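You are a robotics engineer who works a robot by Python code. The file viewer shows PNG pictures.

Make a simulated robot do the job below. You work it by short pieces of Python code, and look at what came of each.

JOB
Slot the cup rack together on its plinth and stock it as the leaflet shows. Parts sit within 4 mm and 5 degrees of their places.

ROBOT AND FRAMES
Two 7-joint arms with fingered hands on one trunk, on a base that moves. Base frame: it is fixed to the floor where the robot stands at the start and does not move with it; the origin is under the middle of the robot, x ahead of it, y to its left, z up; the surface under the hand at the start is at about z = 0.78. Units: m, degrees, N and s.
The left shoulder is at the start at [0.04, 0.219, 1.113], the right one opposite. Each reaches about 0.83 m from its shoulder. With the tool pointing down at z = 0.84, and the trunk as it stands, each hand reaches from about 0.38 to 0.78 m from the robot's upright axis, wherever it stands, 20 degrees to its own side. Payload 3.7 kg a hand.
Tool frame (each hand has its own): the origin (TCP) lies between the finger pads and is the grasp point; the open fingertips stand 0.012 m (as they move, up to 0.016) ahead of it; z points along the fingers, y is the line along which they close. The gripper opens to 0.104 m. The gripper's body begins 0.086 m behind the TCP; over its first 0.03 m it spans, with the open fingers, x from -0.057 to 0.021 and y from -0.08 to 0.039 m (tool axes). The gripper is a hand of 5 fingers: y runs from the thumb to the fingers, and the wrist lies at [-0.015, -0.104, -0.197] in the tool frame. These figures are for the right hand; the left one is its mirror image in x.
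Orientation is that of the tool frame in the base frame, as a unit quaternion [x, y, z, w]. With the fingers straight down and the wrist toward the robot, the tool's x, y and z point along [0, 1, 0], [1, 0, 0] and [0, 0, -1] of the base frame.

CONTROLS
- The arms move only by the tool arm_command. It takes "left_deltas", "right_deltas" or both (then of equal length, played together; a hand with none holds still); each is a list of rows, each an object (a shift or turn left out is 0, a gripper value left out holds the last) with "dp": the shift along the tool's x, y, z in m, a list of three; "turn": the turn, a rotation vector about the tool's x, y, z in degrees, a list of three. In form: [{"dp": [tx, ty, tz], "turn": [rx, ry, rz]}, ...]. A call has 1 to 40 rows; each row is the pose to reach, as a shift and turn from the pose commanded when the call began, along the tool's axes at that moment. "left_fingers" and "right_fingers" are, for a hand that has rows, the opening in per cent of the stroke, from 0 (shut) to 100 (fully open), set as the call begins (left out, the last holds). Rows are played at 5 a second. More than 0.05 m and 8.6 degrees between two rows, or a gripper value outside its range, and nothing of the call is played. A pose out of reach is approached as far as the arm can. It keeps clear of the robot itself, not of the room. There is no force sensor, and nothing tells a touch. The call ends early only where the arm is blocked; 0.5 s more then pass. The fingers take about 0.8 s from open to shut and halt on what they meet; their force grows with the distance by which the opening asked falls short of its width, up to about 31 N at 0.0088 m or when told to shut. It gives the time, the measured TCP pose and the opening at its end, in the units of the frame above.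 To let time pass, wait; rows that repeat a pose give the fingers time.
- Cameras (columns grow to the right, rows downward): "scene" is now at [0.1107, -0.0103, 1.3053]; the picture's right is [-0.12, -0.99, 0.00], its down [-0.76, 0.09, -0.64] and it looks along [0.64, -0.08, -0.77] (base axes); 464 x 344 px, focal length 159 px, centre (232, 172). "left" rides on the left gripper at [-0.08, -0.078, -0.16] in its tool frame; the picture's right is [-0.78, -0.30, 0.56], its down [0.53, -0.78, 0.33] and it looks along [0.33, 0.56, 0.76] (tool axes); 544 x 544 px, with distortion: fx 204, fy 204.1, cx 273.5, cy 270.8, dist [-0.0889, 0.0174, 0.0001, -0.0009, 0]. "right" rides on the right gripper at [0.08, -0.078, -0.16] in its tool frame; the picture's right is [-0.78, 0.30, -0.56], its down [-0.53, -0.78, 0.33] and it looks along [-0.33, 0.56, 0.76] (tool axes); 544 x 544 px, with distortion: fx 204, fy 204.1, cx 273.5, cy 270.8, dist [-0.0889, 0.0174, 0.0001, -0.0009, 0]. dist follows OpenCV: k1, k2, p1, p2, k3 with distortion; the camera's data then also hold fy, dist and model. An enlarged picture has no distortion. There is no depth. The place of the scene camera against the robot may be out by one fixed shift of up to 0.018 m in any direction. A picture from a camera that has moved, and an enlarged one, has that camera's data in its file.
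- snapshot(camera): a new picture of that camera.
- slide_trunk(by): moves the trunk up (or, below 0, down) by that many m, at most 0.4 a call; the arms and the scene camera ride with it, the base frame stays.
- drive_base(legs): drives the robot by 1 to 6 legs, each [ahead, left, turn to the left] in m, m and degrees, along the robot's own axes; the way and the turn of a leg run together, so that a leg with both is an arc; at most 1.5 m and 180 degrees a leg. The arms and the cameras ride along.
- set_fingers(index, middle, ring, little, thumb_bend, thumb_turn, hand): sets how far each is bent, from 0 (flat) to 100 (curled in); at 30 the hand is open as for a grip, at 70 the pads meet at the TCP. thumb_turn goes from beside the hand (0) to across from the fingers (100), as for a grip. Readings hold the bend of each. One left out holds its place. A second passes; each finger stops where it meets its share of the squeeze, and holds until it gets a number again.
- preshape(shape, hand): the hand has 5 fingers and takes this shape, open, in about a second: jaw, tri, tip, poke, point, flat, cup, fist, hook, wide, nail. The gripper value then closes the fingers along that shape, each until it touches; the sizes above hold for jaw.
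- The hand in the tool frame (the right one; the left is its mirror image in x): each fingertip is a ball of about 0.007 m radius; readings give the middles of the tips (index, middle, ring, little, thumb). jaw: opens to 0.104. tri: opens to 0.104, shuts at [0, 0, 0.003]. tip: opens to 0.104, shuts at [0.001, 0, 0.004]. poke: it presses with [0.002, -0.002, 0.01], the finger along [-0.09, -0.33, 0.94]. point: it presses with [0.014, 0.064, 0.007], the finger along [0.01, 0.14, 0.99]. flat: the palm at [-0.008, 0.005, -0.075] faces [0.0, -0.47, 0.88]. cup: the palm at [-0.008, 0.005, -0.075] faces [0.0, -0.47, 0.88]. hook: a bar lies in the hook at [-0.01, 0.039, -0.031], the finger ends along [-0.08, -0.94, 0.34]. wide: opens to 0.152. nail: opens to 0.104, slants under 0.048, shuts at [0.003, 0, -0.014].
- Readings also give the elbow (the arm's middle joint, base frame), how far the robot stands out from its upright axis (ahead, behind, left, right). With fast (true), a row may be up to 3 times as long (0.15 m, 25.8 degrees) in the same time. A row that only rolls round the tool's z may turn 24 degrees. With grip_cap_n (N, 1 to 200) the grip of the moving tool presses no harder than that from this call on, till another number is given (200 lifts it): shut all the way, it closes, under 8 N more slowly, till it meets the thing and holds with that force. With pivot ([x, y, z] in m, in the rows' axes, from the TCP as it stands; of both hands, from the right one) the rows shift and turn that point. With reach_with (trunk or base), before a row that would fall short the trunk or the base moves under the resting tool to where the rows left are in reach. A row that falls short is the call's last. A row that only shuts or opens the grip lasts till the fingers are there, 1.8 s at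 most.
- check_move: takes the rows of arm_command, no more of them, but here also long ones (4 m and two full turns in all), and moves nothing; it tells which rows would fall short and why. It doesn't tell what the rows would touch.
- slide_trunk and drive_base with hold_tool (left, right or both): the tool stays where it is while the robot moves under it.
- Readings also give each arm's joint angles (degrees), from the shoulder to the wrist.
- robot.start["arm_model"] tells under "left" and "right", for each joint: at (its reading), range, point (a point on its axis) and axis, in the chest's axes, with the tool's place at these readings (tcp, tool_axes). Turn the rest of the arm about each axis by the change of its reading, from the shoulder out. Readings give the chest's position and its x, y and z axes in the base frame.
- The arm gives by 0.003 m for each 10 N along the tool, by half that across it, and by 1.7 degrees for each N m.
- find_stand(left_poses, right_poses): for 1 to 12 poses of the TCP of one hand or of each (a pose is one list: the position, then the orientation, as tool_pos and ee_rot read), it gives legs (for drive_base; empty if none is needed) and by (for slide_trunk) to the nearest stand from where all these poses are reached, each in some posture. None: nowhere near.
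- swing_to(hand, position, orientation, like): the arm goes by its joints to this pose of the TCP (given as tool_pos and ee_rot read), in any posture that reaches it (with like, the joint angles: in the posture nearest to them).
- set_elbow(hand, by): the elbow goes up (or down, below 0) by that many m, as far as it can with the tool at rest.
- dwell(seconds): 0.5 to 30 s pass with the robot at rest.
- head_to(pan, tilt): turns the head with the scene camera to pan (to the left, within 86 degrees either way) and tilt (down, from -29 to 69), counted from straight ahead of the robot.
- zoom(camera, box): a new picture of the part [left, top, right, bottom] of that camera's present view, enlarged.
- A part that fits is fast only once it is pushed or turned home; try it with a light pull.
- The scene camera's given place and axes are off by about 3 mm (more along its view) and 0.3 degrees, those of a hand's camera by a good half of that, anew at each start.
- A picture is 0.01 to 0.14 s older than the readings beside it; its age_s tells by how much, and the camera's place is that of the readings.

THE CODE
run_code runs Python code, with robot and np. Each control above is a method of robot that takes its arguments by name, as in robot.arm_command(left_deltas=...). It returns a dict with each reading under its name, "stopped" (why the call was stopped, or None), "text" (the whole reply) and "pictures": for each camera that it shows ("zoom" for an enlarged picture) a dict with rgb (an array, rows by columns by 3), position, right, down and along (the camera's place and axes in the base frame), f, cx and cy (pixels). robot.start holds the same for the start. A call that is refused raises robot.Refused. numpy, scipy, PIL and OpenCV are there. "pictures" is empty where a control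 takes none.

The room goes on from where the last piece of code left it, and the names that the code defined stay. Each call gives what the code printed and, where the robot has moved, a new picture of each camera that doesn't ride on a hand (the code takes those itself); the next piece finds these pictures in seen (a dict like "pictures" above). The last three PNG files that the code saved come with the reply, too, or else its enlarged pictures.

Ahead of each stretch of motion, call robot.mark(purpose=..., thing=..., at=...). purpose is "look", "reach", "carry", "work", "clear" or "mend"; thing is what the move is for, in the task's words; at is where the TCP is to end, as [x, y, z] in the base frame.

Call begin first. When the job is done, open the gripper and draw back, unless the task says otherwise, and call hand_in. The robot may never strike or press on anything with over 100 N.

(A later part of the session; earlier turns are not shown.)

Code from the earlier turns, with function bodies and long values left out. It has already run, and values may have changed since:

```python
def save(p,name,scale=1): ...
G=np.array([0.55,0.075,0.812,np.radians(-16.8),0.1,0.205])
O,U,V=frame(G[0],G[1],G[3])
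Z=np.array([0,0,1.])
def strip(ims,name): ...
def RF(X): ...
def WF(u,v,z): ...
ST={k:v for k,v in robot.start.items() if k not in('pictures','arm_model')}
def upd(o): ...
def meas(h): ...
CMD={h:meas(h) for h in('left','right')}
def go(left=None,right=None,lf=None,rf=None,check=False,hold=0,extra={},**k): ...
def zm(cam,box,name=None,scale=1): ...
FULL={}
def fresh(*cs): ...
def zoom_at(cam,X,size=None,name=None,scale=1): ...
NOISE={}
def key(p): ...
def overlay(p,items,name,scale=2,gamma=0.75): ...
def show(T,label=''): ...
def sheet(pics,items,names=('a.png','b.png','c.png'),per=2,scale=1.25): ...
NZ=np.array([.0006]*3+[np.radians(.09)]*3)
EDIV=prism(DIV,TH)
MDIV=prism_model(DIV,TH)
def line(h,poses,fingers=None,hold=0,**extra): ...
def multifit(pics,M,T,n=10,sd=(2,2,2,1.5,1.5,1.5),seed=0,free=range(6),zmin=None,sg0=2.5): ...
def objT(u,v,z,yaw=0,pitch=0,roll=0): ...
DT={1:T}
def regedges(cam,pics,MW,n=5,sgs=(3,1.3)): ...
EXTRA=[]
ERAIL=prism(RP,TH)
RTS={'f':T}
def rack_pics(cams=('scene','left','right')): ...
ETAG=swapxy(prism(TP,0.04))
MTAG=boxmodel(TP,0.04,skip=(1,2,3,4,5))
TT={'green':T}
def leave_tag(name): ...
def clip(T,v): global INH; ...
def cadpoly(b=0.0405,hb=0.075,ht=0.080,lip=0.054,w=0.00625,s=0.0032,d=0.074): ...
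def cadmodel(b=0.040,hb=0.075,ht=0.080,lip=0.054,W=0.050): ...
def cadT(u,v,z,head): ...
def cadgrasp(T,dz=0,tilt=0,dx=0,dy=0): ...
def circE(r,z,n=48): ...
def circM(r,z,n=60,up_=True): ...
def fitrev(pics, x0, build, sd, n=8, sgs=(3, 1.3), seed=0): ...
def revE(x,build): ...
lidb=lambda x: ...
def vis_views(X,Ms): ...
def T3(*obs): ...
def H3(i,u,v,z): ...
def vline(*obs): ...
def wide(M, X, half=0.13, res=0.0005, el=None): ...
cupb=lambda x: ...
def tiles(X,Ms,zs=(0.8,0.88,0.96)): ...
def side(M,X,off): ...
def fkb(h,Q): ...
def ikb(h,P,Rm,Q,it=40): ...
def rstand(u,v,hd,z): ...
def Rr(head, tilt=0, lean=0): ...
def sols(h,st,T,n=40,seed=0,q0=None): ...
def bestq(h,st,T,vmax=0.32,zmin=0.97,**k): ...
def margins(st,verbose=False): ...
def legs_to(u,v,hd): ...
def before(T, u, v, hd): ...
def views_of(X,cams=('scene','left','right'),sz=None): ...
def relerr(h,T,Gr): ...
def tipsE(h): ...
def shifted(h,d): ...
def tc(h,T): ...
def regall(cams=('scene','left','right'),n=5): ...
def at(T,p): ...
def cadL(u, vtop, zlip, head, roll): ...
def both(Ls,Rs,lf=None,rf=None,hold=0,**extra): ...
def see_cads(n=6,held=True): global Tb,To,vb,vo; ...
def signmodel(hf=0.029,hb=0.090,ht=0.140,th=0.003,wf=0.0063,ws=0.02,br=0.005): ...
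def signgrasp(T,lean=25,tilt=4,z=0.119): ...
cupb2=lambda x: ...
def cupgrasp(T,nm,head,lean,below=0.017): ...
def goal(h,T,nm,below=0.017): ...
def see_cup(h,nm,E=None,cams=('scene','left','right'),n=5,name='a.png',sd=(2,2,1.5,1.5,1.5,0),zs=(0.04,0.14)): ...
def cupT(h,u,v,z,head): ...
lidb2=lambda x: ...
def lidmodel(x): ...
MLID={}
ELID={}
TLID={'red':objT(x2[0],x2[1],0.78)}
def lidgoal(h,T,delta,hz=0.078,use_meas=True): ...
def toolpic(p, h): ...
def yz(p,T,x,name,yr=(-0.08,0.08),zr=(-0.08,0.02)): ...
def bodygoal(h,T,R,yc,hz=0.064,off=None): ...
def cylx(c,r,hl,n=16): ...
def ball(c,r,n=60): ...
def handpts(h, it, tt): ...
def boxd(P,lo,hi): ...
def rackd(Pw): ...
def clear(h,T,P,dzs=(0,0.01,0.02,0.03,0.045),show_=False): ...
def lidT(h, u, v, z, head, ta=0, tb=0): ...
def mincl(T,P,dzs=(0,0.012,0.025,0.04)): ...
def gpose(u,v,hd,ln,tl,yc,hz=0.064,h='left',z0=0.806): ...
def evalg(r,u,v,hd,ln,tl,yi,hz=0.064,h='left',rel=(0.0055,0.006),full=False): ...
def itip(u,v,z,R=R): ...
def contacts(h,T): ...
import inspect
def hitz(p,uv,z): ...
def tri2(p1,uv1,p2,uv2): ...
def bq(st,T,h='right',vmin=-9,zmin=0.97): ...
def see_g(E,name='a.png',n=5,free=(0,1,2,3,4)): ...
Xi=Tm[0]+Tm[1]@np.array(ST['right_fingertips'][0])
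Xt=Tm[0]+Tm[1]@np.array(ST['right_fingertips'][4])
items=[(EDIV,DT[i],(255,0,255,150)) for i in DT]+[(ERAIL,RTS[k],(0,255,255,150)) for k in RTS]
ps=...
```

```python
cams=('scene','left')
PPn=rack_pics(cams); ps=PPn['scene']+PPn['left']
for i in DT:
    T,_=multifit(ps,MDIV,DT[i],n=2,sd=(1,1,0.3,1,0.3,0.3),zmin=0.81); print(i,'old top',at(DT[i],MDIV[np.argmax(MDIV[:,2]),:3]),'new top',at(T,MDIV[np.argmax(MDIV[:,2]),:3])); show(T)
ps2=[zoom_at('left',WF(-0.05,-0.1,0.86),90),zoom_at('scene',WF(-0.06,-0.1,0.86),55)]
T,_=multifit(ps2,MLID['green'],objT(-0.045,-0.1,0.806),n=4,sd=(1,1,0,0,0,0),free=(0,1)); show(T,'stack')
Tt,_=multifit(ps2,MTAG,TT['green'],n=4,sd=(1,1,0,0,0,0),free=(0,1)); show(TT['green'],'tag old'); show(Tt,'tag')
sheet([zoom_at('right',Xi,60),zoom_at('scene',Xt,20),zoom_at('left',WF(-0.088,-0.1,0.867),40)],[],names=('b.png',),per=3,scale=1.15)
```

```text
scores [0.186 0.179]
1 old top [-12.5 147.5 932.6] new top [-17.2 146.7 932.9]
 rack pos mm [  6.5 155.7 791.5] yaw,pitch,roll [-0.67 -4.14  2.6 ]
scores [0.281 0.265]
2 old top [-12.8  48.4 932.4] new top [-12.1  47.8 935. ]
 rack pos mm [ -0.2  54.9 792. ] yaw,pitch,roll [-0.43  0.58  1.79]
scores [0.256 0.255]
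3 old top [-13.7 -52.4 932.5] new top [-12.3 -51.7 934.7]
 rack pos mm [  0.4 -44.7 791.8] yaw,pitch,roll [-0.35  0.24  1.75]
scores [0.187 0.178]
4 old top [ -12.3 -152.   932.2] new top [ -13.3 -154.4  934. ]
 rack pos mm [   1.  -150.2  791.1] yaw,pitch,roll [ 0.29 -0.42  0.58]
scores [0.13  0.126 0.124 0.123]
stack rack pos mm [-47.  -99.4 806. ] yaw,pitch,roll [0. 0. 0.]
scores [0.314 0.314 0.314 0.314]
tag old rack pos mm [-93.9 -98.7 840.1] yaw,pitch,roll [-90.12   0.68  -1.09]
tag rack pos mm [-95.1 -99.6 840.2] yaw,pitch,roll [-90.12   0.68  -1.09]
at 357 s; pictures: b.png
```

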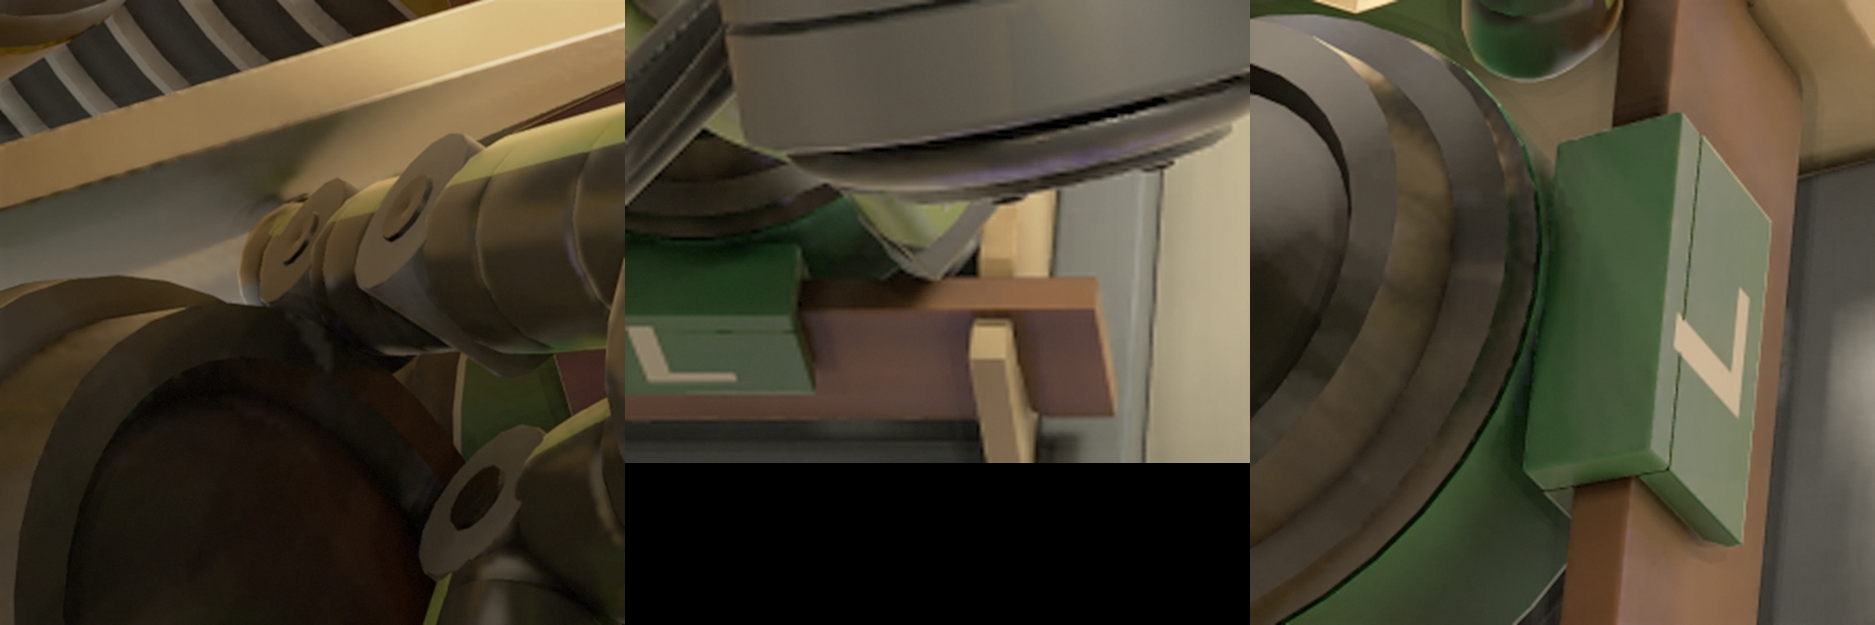

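```python
robot.mark(purpose='clear',thing='green lids',at=[float(a) for a in CMD['right'][0]+Z*0.10-U*0.03])
o=upd(robot.set_fingers(hand='right',thumb_bend=50)); print(ST['right_bend'],ST['right_fingertips'][0],ST['right_fingertips'][4])
fresh('scene','left','right'); regall()
TG8=see_g(objT(-0.046,-0.1,0.806,30),free=(0,1)); contacts('right',TG8); show(meas('right')); show(CMD['right'])
Tm=meas('right'); Xi=Tm[0]+Tm[1]@np.array(ST['right_fingertips'][0]); Xt=Tm[0]+Tm[1]@np.array(ST['right_fingertips'][4]); print(np.round(RF(Xi)*1000,1),np.round(RF(Xt)*1000,1))
sheet([zoom_at('right',Xt,60),zoom_at('left',Xt,45),zoom_at('right',Xi,60)],[],names=('b.png',),per=3,scale=1.15)
```

```text
[23.0, 93.0, 95.0, 96.0, 42.0, 98.0] [0.0069, 0.0676, -0.0011] [0.003, -0.0337, 0.0049]
scene registered [ 3.1  3.2 -3.8  2.4 -3.2 -2.5] score 0.30
left registered [ 1.1  3.8 -1.2 -0.7  0.4 -1.1] score 0.24
right registered [ 0.4  0.1 -0.2  1.  -0.6  0.7] score 0.18
scores [0.173 0.172 0.172 0.169 0.124]
exp rack pos mm [ -46. -100.  806.] yaw,pitch,roll [30.  0.  0.]
fit rack pos mm [ -45.8 -101.6  806. ] yaw,pitch,roll [30.  0.  0.]
   top [ -45.8 -101.6  888.4]
centre in tool [ 4.4 18.1 -1.2] tips in lid frame [array([47.1, 15.5, 64.9]), array([-49.1, -16. ,  56.8])]
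 rack pos mm [ -55.3 -117.6  869.1] yaw,pitch,roll [135.03  10.38 178.34]
 rack pos mm [ -53.7 -118.9  868.6] yaw,pitch,roll [135.01  10.41 178.61]
[-12.7 -64.6 870.9] [ -80.3 -140.   862.8]
at 358 s; pictures: scene, a.png, b.png
```

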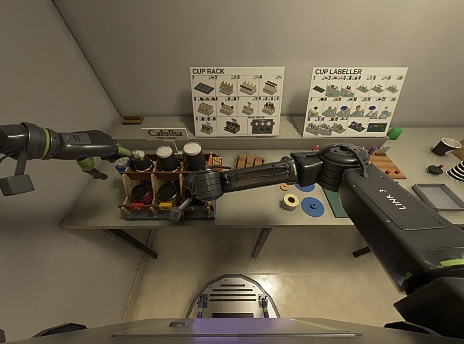

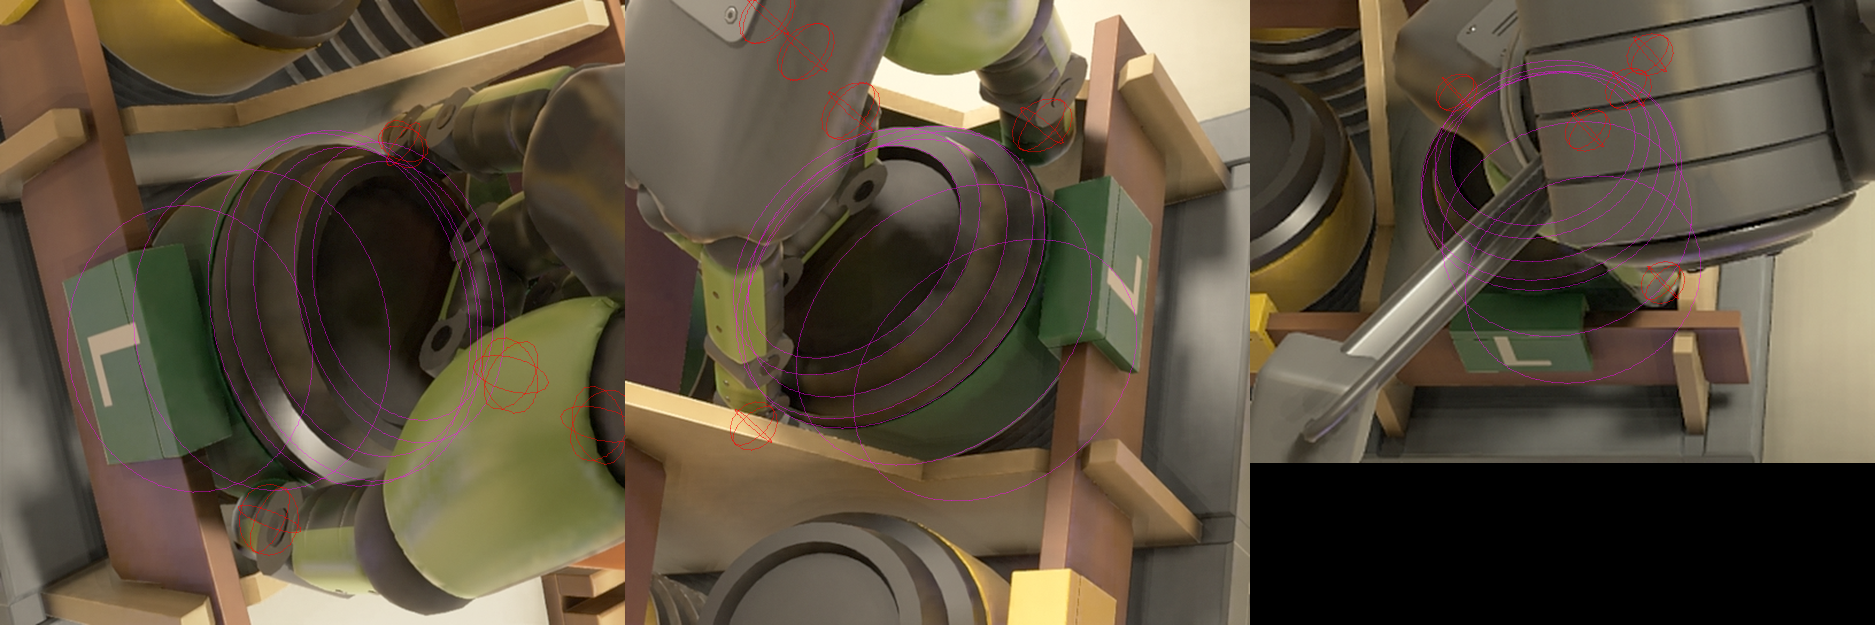

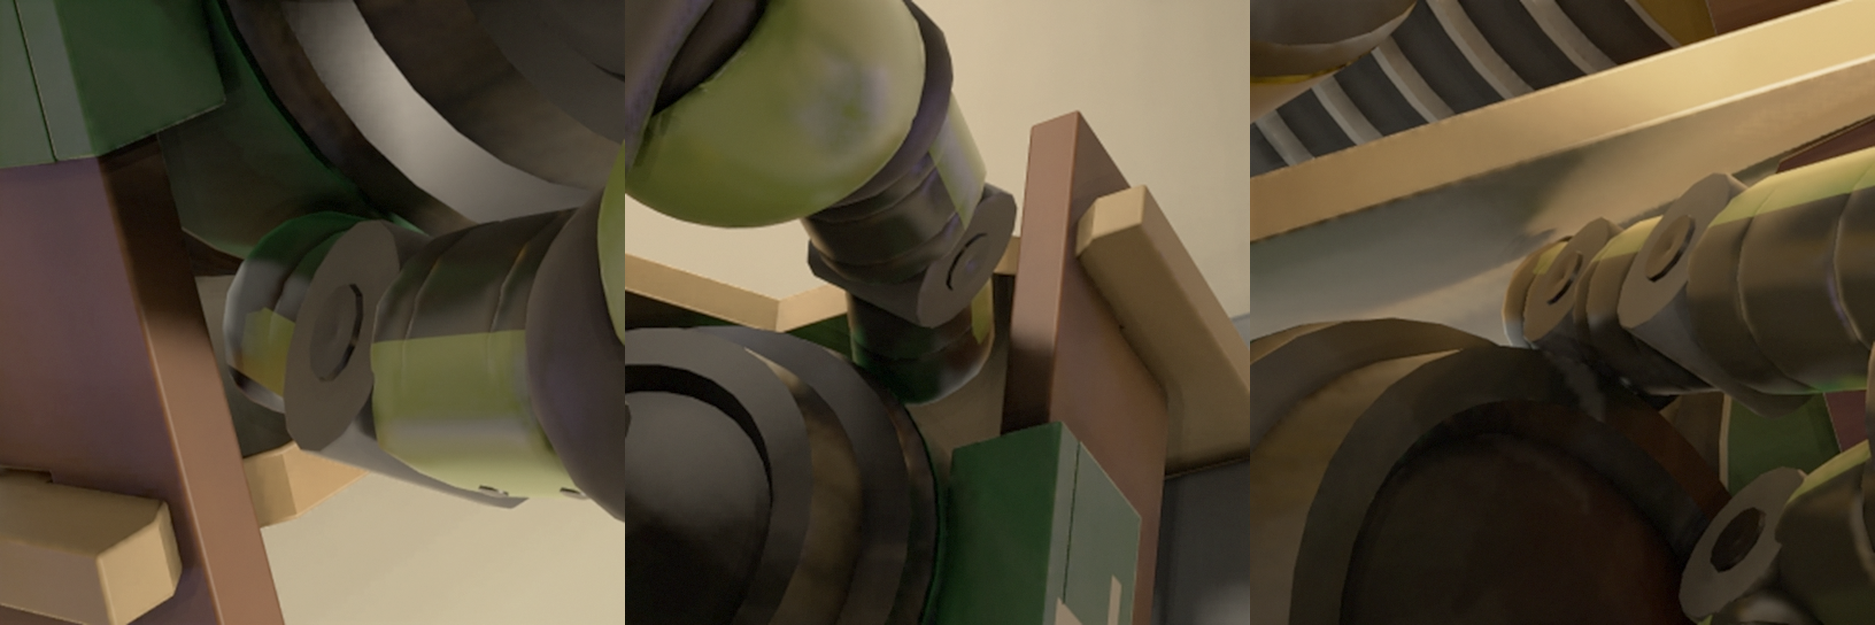

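```python
T0=CMD['right']
robot.mark(purpose='clear',thing='green lids',at=[float(a) for a in T0[0]+Z*0.145-U*0.03-V*0.06])
ps=[(T0[0]+Z*dz+U*du+V*dv,T0[1]) for dz,du,dv in[(0.003,0.0001,0.0013),(0.008,-0.0002,0.0016),(0.013,-0.0014,0.001),(0.02,-0.003,-0.0005),(0.032,-0.005,-0.0015),(0.05,-0.008,-0.003),(0.078,-0.014,-0.008),(0.108,-0.022,-0.022),(0.132,-0.028,-0.044),(0.143,-0.03,-0.057),(0.145,-0.03,-0.06)]]
line('right',ps)
fresh('scene','left','right'); regall()
TG9=see_g(objT(-0.046,-0.102,0.806,30),free=(0,1))
save(zm('scene',[100,120,240,224]),'b.png',2); save(FULL['left'],'c.png',1.5)
```

```text
t 360.5 stopped None
  right rack [-0.0837 -0.18    1.0126] meas-cmd mm [ 0.  -1.1 -1. ] deg [-0.1  -0.19  0.22] w 0.09 elbow [-0.13 -0.53  1.2 ] q [ 91.  18. -87. 121.  54. -80.  57.]
scene registered [ 1.5  0.5 -0.8 -0.   0.7  1.1] score 0.34
left registered [-0.2 -0.3 -1.1  1.1 -0.4 -0.5] score 0.30
right registered [-0.5  1.7  0.9 -0.1  2.3  0.6] score 0.30
scores [0.341 0.341 0.212 0.21  0.19 ]
exp rack pos mm [ -46. -102.  806.] yaw,pitch,roll [30.  0.  0.]
fit rack pos mm [ -46.3 -104.9  806. ] yaw,pitch,roll [30.  0.  0.]
   top [ -46.3 -104.9  888.4]
at 360 s; pictures: scene, a.png, b.png, c.png
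```

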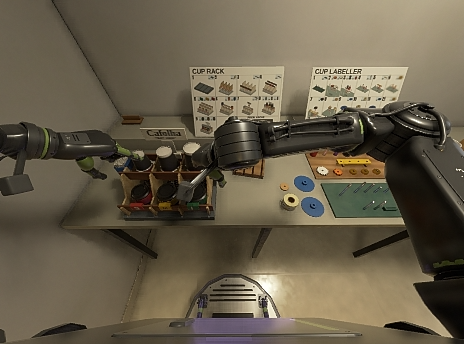

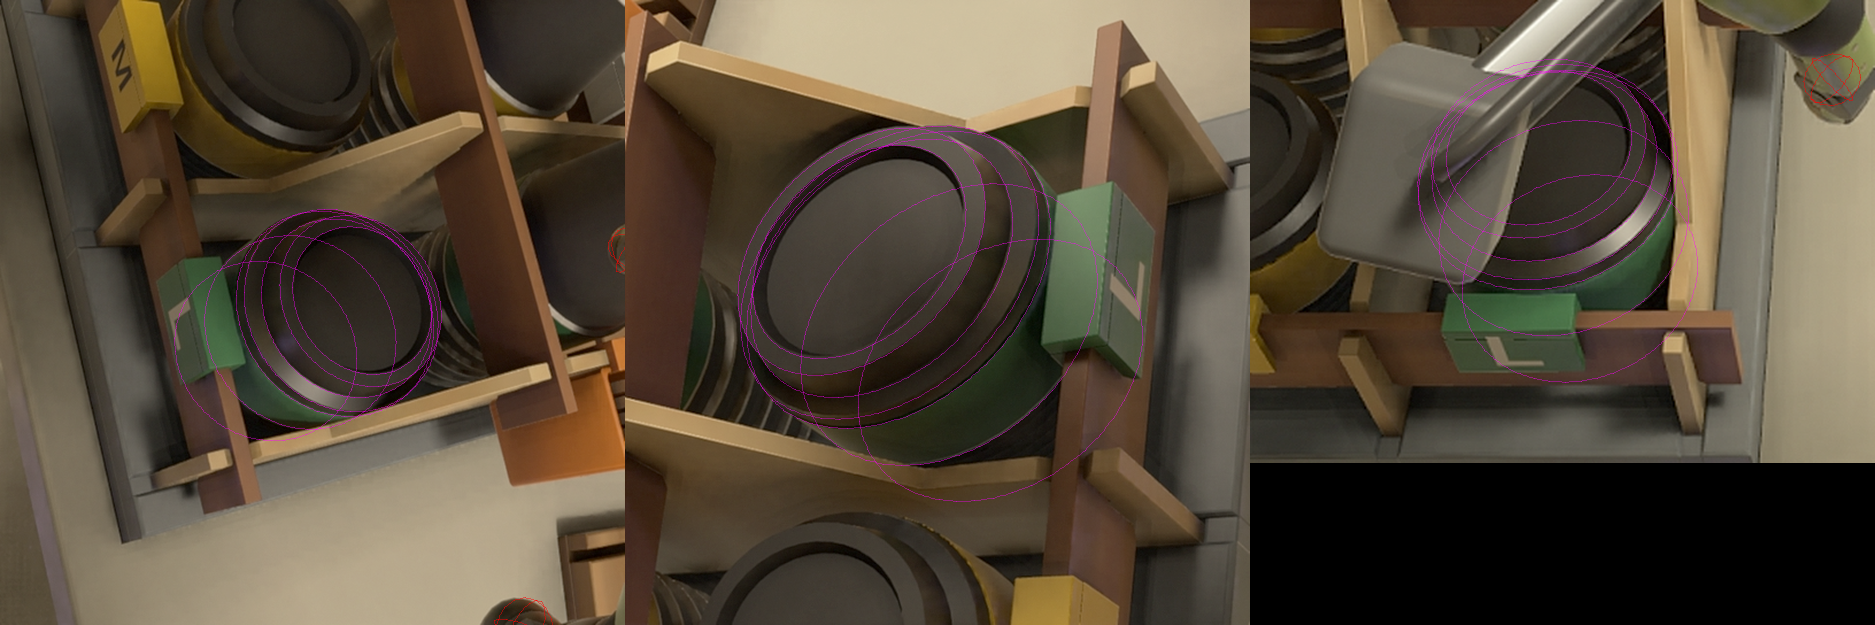

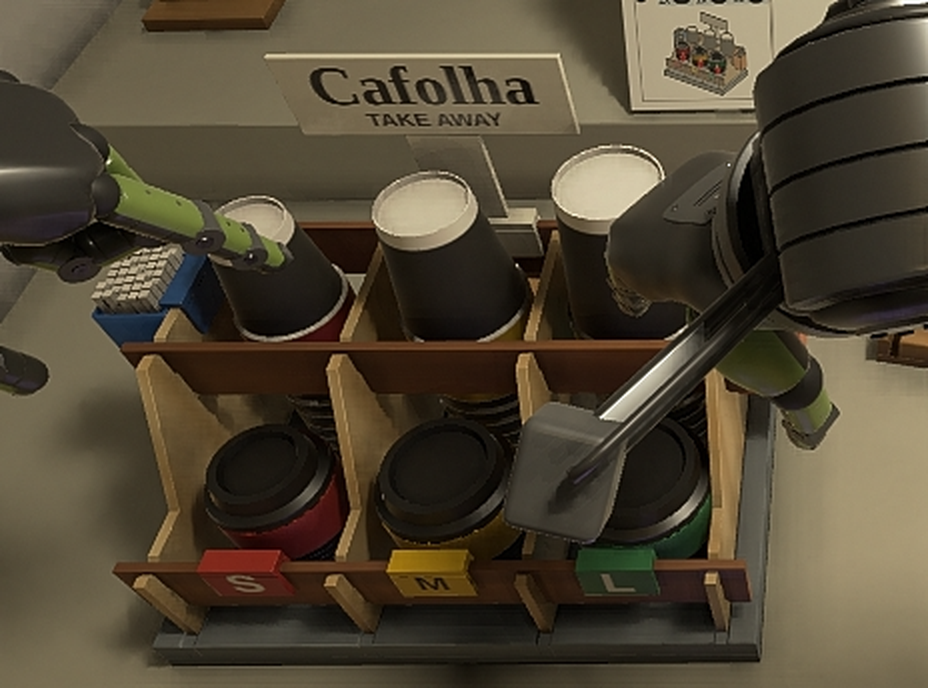

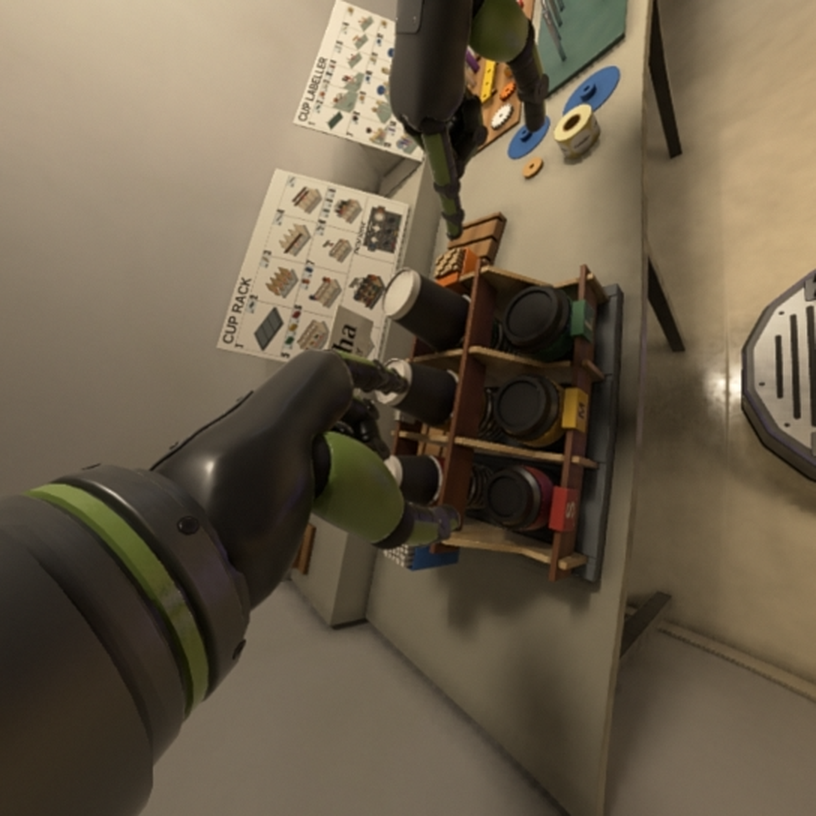

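```python
IT=np.array([0.0069,0.0676,-0.0011]); print(ST['right_fingertips'])
RN=Rr(22,2,-9)
def ipose(u,v,z,R=None):
    R=RN if R is None else R
    return (WF(u,v,z)-R@IT,R)
P=handpts('right',IT,[0.003,-0.034,0.004])
for a in[(-0.0615,-0.153,0.882),(-0.060,-0.143,0.882)]: print(clear('right',ipose(*a),P,dzs=(0,0.02,0.05)))
wps=[ipose(-0.062,-0.153,0.955,Rr(28,2,-9.5)),ipose(-0.0625,-0.1535,0.905),ipose(-0.0618,-0.153,0.8825)]
o=go(right=wps,check=True,v=0.025)
robot.mark(purpose='mend',thing='green lids',at=[float(a) for a in ipose(-0.060,-0.143,0.882)[0]])
go(right=wps,v=0.025,blend=0.015)
def look_n():
    global TG9
    fresh('scene','left','right'); regall(n=3)
    ps=[p for p in(zoom_at('right',WF(-0.05,-0.115,0.87),120),zoom_at('left',WF(-0.05,-0.115,0.87),80),zoom_at('scene',WF(-0.05,-0.115,0.87),50)) if p]
    TG9,_=multifit(ps,MLID['green'],TG9,n=6,sd=(1,2.5,0,0,0,0),free=(0,1)); show(TG9,'stack')
    sheet(ps,[(ELID['green'],TG9,(255,0,255,100)),tipsE('right')],names=('a.png',),per=3,scale=1.15)
    Tm=meas('right'); X=RF(Tm[0]+Tm[1]@np.array(ST['right_fingertips'][0])); d=X-RF(TG9[0]); print('index',np.round(X*1000,1),'r %.1f h %.1f'%(np.hypot(d[0],d[1])*1000,d[2]*1000))
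look_n()
```

```text
[[0.0069, 0.0676, -0.0011], [-0.0091, -0.0042, -0.0471], [-0.0252, -0.0076, -0.0549], [-0.0359, -0.0081, -0.0623], [-0.0004, -0.0366, -0.0003]]
itip/div 4.0 dip/div 15.5 itip/front 27.7 pip/div 28.3 dip/front 28.8
itip/div 3.8 dip/div 13.1 pip/div 26.5 itip/front 29.0 dip/front 29.8
8 rows; every row is in reach
right fingertips at the last pose, as now bent (base frame): [[0.448, -0.055, 0.881], [0.375, -0.07, 0.927], [0.373, -0.085, 0.937], [0.373, -0.095, 0.945], [0.344, -0.071, 0.876]]
t 362.4 stopped None
  right rack [-0.1223 -0.1847  0.8797] meas-cmd mm [-0.5  0.  -0.4] deg [ 0.14 -0.01  0.27] w 0.0905 elbow [-0.13 -0.49  1.11] q [  76.    9. -102.  120.   32.  -94.   89.]
scene registered [ 2.5  1.8 -1.1 -0.3  1.4  1.3] score 0.36
left registered [-1.  -0.9 -1.4  0.3 -0.6 -0.2] score 0.30
right registered [-0.5 -0.8  0.8  1.1 -0.3  0.4] score 0.30
scores [0.325 0.325 0.325 0.325 0.325 0.325]
stack rack pos mm [ -46.2 -104.8  806. ] yaw,pitch,roll [30.  0.  0.]
index [ -62.4 -152.7  882.1] r 50.6 h 76.1
at 362 s; pictures: scene, a.png
```

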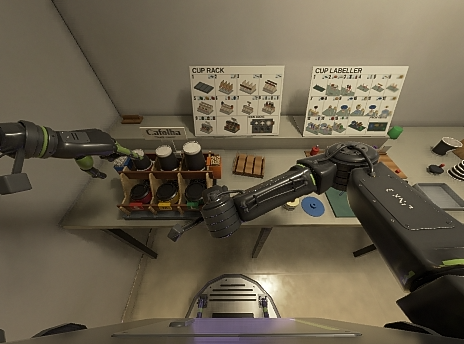

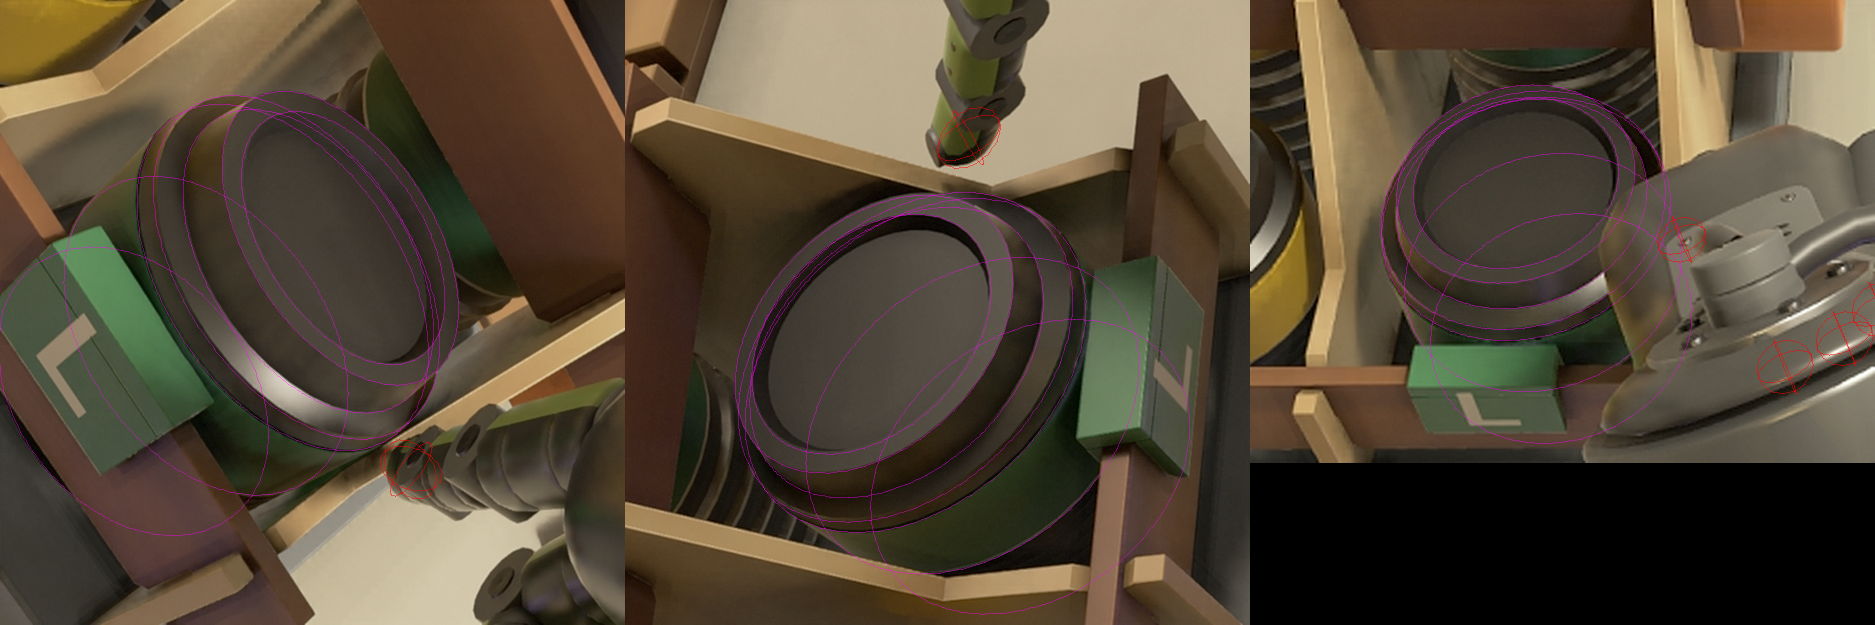

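```python
T0=CMD['right']
line('right',[(T0[0]+(U*0.0012+V*0.0095)*a,T0[1]) for a in(0.35,0.62,0.85,1)])
TG9=(TG9[0]+V*0.004+U*0.001,TG9[1]); look_n()
```

```text
t 363.5 stopped None
  right rack [-0.122  -0.1759  0.8793] meas-cmd mm [-1.3 -0.6 -0.8] deg [ 0.06  0.04 -0.13] w 0.0905 elbow [-0.13 -0.48  1.11] q [  76.    7. -102.  119.   32.  -94.   89.]
scene registered [ 3.7  1.  -1.2 -0.9  0.9  0.9] score 0.36
left registered [-0.5 -0.4 -1.9  1.2 -0.3 -0.4] score 0.30
right registered [ 0.8 -0.6 -0.8  0.2  0.3  0.3] score 0.30
scores [0.318 0.318 0.318 0.317 0.317 0.181]
stack rack pos mm [ -45.1 -100.1  806. ] yaw,pitch,roll [30.  0.  0.]
index [ -62.7 -143.7  882.7] r 47.0 h 76.7
at 364 s; pictures: scene, a.png
```

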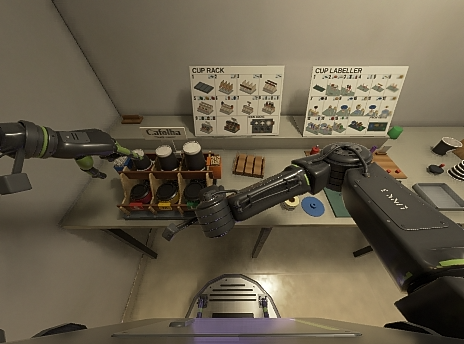

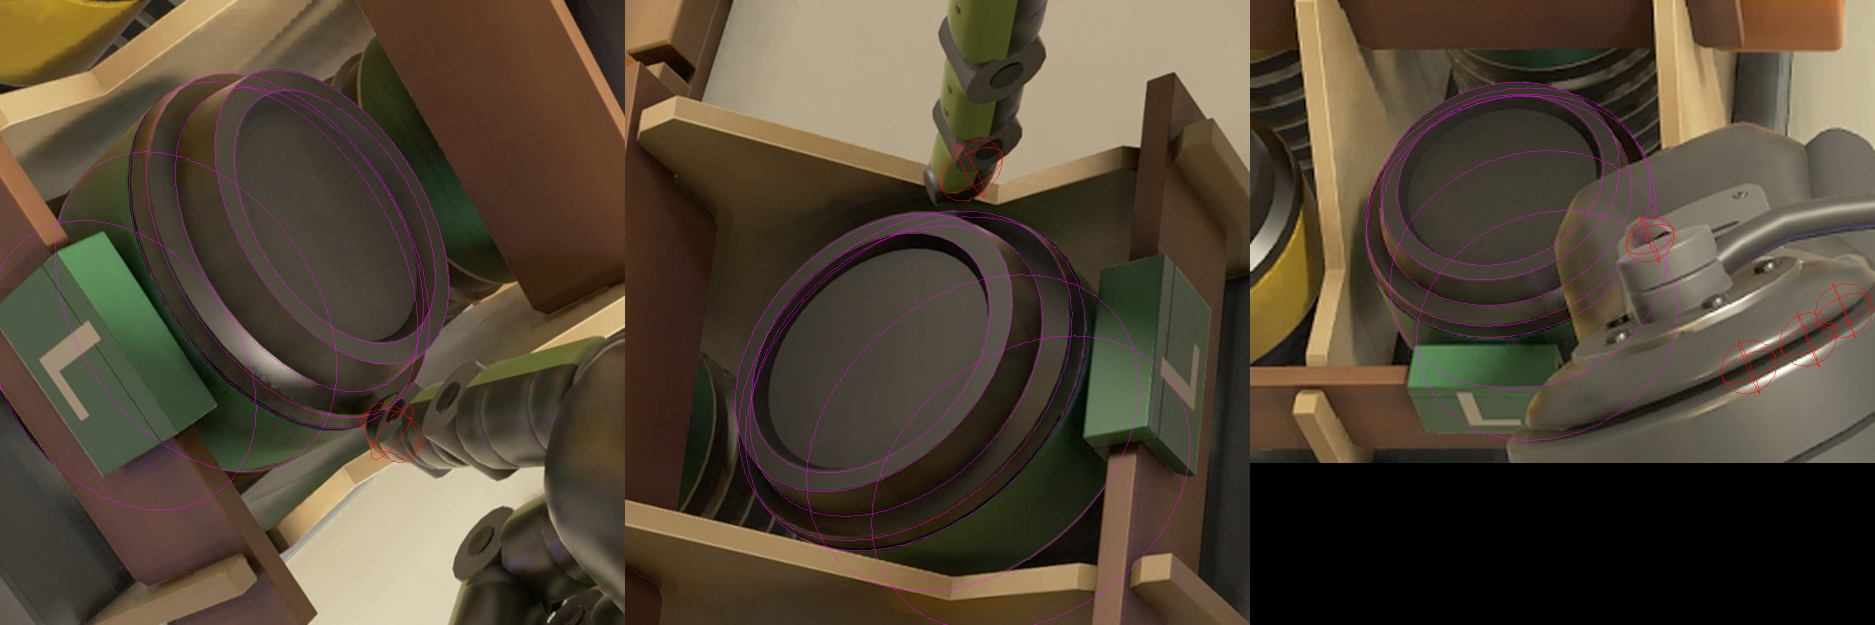

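```python
TLID['green']=TG9; ims=[]
for nm,v in(('green',-0.1),('yellow',0),('red',0.1)):
    pt=[p for p in (zoom_at(c,WF(-0.094,v,0.858),s_) for c,s_ in(('left',60),('scene',30),('right',80))) if p]
    Tt,_=multifit(pt,MTAG,TT[nm],n=6,sd=(1,2,0.5,0,0,0),free=(0,1,2)); show(TT[nm],nm+' old'); show(Tt,nm+' now'); TT[nm]=Tt
    ims+=[overlay(p,[(ETAG,Tt,(0,255,255,110))],None,310/p['rgb'].shape[1]) for p in pt[::2]]
strip(ims,'a.png')
```

```text
scores [0.422 0.422 0.422 0.422 0.422 0.422]
green old rack pos mm [-93.9 -98.7 840.1] yaw,pitch,roll [-90.12   0.68  -1.09]
green now rack pos mm [-94.8 -98.4 840.8] yaw,pitch,roll [-90.12   0.68  -1.09]
scores [0.487 0.487 0.487 0.487 0.166 0.166]
yellow old rack pos mm [-94.1  -0.5 840.6] yaw,pitch,roll [-89.32   0.12  -0.65]
yellow now rack pos mm [-94.5   0.1 840.7] yaw,pitch,roll [-89.32   0.12  -0.65]
scores [0.391 0.391 0.391 0.391 0.391 0.39 ]
red old rack pos mm [-93.9  99.8 840.8] yaw,pitch,roll [-89.57   0.     0.  ]
red now rack pos mm [-93.9  99.4 841.2] yaw,pitch,roll [-89.57   0.     0.  ]
at 364 s; pictures: a.png
```

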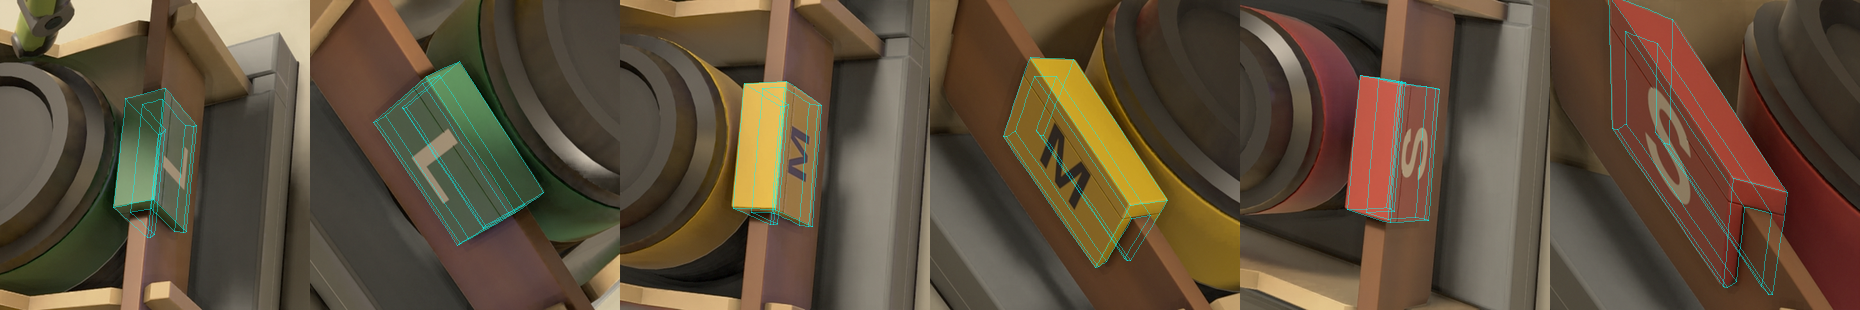

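```python
RF_=(WF(-0.11,-0.36,1.05),Rr(52,0,-22)); LF_=(WF(-0.15,0.10,1.085),Rr(-48,5,16))
x,y,h=ST['robot x, y, heading']; st=(x,y,h,ST['chest position'][2])
for hn,T in(('left',LF_),('right',RF_)):
    Q,el,mg,e=sols(hn,st,T,q0=ST[hn+'_joint angles'],n=12); print(hn,np.round(el[np.argsort(-mg)[:3]],2).tolist(),np.round(np.sort(mg)[::-1][:3]))
T0=CMD['right']
rw=[(T0[0]+Z*0.022-V*0.012-U*0.004,T0[1]),(WF(-0.125,-0.25,0.98),Rr(33,1,-14)),RF_]
o=go(left=[LF_],right=rw,check=True,v=0.035)
```

```text
left [[-0.53, 0.24, 1.34], [-0.53, 0.26, 1.32], [-0.53, 0.27, 1.29]] [8. 8. 8.]
right [] []
9 rows; every row is in reach
left fingertips at the last pose, as now bent (base frame): [[0.458, 0.153, 1.087], [0.43, 0.216, 1.133], [0.44, 0.226, 1.145], [0.447, 0.232, 1.155], [0.419, 0.245, 1.079]]
right fingertips at the last pose, as now bent (base frame): [[0.392, -0.194, 1.048], [0.332, -0.234, 1.096], [0.337, -0.245, 1.109], [0.34, -0.252, 1.12], [0.311, -0.261, 1.048]]
at 364 s; pictures: scene
```

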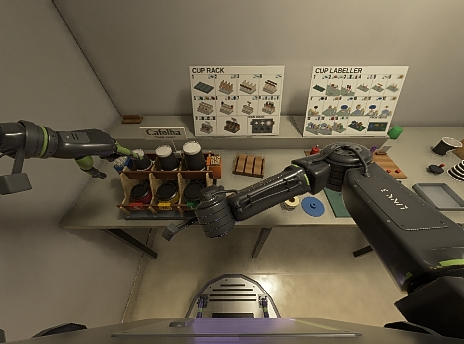

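```python
def tryp(hn,T):
    Q,el,mg,e=sols(hn,st,T,q0=ST[hn+'_joint angles'],n=16)
    if len(Q)==0: return 'none'
    i=np.argmin(np.abs(Q-np.array(ST[hn+'_joint angles'])).sum(1)); return np.round(Q[i]).tolist(),np.round(el[i],2).tolist(),round(mg[i]),'elbow V range',np.round([el[:,1].min(),el[:,1].max()],2).tolist()
for a in[(-0.06,-0.38,1.03,50,-18),(-0.05,-0.40,1.02,45,-15),(-0.06,-0.42,1.0,45,-15),(-0.07,-0.40,1.0,40,-12)]: print(a,tryp('right',(WF(*a[:3]),Rr(a[3],0,a[4]))))
for a in[(-0.11,0.12,1.07,-45,14),(-0.13,0.12,1.06,-45,10),(-0.14,0.10,1.05,-45,8),(-0.15,0.12,1.04,-45,8)]: print(a,tryp('left',(WF(*a[:3]),Rr(a[3],3,a[4]))))
print(ST['stands out'],ST['left_joint angles'])
```

```text
(-0.06, -0.38, 1.03, 50, -18) ([79.0, 54.0, -70.0, 132.0, 63.0, -76.0, 21.0], [-0.25, -0.7, 1.16], 12, 'elbow V range', [-0.71, -0.69])
(-0.05, -0.4, 1.02, 45, -15) ([77.0, 57.0, -69.0, 130.0, 63.0, -74.0, 22.0], [-0.26, -0.71, 1.15], 14, 'elbow V range', [-0.72, -0.7])
(-0.06, -0.42, 1.0, 45, -15) ([83.0, 63.0, -80.0, 132.0, 62.0, -66.0, 23.0], [-0.29, -0.73, 1.17], 12, 'elbow V range', [-0.73, -0.71])
(-0.07, -0.4, 1.0, 40, -12) ([82.0, 60.0, -79.0, 134.0, 60.0, -71.0, 33.0], [-0.27, -0.72, 1.16], 10, 'elbow V range', [-0.72, -0.7])
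(-0.11, 0.12, 1.07, -45, 14) ([44.0, 109.0, -37.0, 128.0, 108.0, -46.0, -24.0], [-0.49, 0.29, 1.26], 16, 'elbow V range', [0.27, 0.3])
(-0.13, 0.12, 1.06, -45, 10) ([47.0, 112.0, -43.0, 128.0, 114.0, -45.0, -29.0], [-0.5, 0.28, 1.27], 16, 'elbow V range', [0.26, 0.29])
(-0.14, 0.1, 1.05, -45, 8) ([45.0, 112.0, -43.0, 132.0, 113.0, -44.0, -25.0], [-0.5, 0.28, 1.27], 12, 'elbow V range', [0.26, 0.29])
(-0.15, 0.12, 1.04, -45, 8) ([53.0, 114.0, -53.0, 131.0, 115.0, -44.0, -32.0], [-0.52, 0.28, 1.26], 13, 'elbow V range', [0.26, 0.29])
[0.449, 0.328, 0.605, 0.306] [40.0, 91.0, -30.4, 125.6, 95.8, -55.1, -20.6]
at 364 s; pictures: none, as the robot has not moved
```

```python
RF_=(WF(-0.055,-0.39,1.03),Rr(50,0,-17)); LF_=(WF(-0.125,0.115,1.065),Rr(-47,3,12))
rw=[(T0[0]+Z*0.022-V*0.012-U*0.004,T0[1]),(WF(-0.11,-0.27,0.965),Rr(33,1,-12)),RF_]
robot.mark(purpose='clear',thing='cup rack',at=[float(a) for a in RF_[0]])
go(left=[LF_],right=rw,lf=100,rf=100,v=0.035,blend=0.02)
fresh('scene','left','right'); regall()
save(zm('scene',[95,115,245,226]),'a.png',2); save(FULL['left'],'b.png',1.5); save(FULL['right'],'c.png',1.5)
print(ST['left_shape'],ST['left_gripper_width'],ST['right_shape'],ST['right_gripper_width'])
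```

```text
t 366.0 stopped None
  left rack [-0.1254  0.1134  1.0667] meas-cmd mm [-0.4 -1.6  1.7] deg [ 0.2  -0.47 -0.05] w 0.1039 elbow [-0.5   0.28  1.27] q [ 46. 111. -40. 129. 113. -46. -29.]
  right rack [-0.0564 -0.3897  1.0297] meas-cmd mm [-1.4  0.3 -0.3] deg [-0.03 -0.39 -0.04] w 0.0994 elbow [-0.26 -0.72  1.21] q [ 98.  58. -91. 132.  66. -64.  25.]
scene registered [ 1.3  0.6 -0.1 -0.2  1.1  1.1] score 0.39
left registered [-0.6 -0.6 -1.7 -0.1  0.4  0.1] score 0.33
right registered [-1.  -1.2  1.3  0.4  2.  -1. ] score 0.26
tip 0.1039 tip 0.0994
at 366 s; pictures: scene, a.png, b.png, c.png
```

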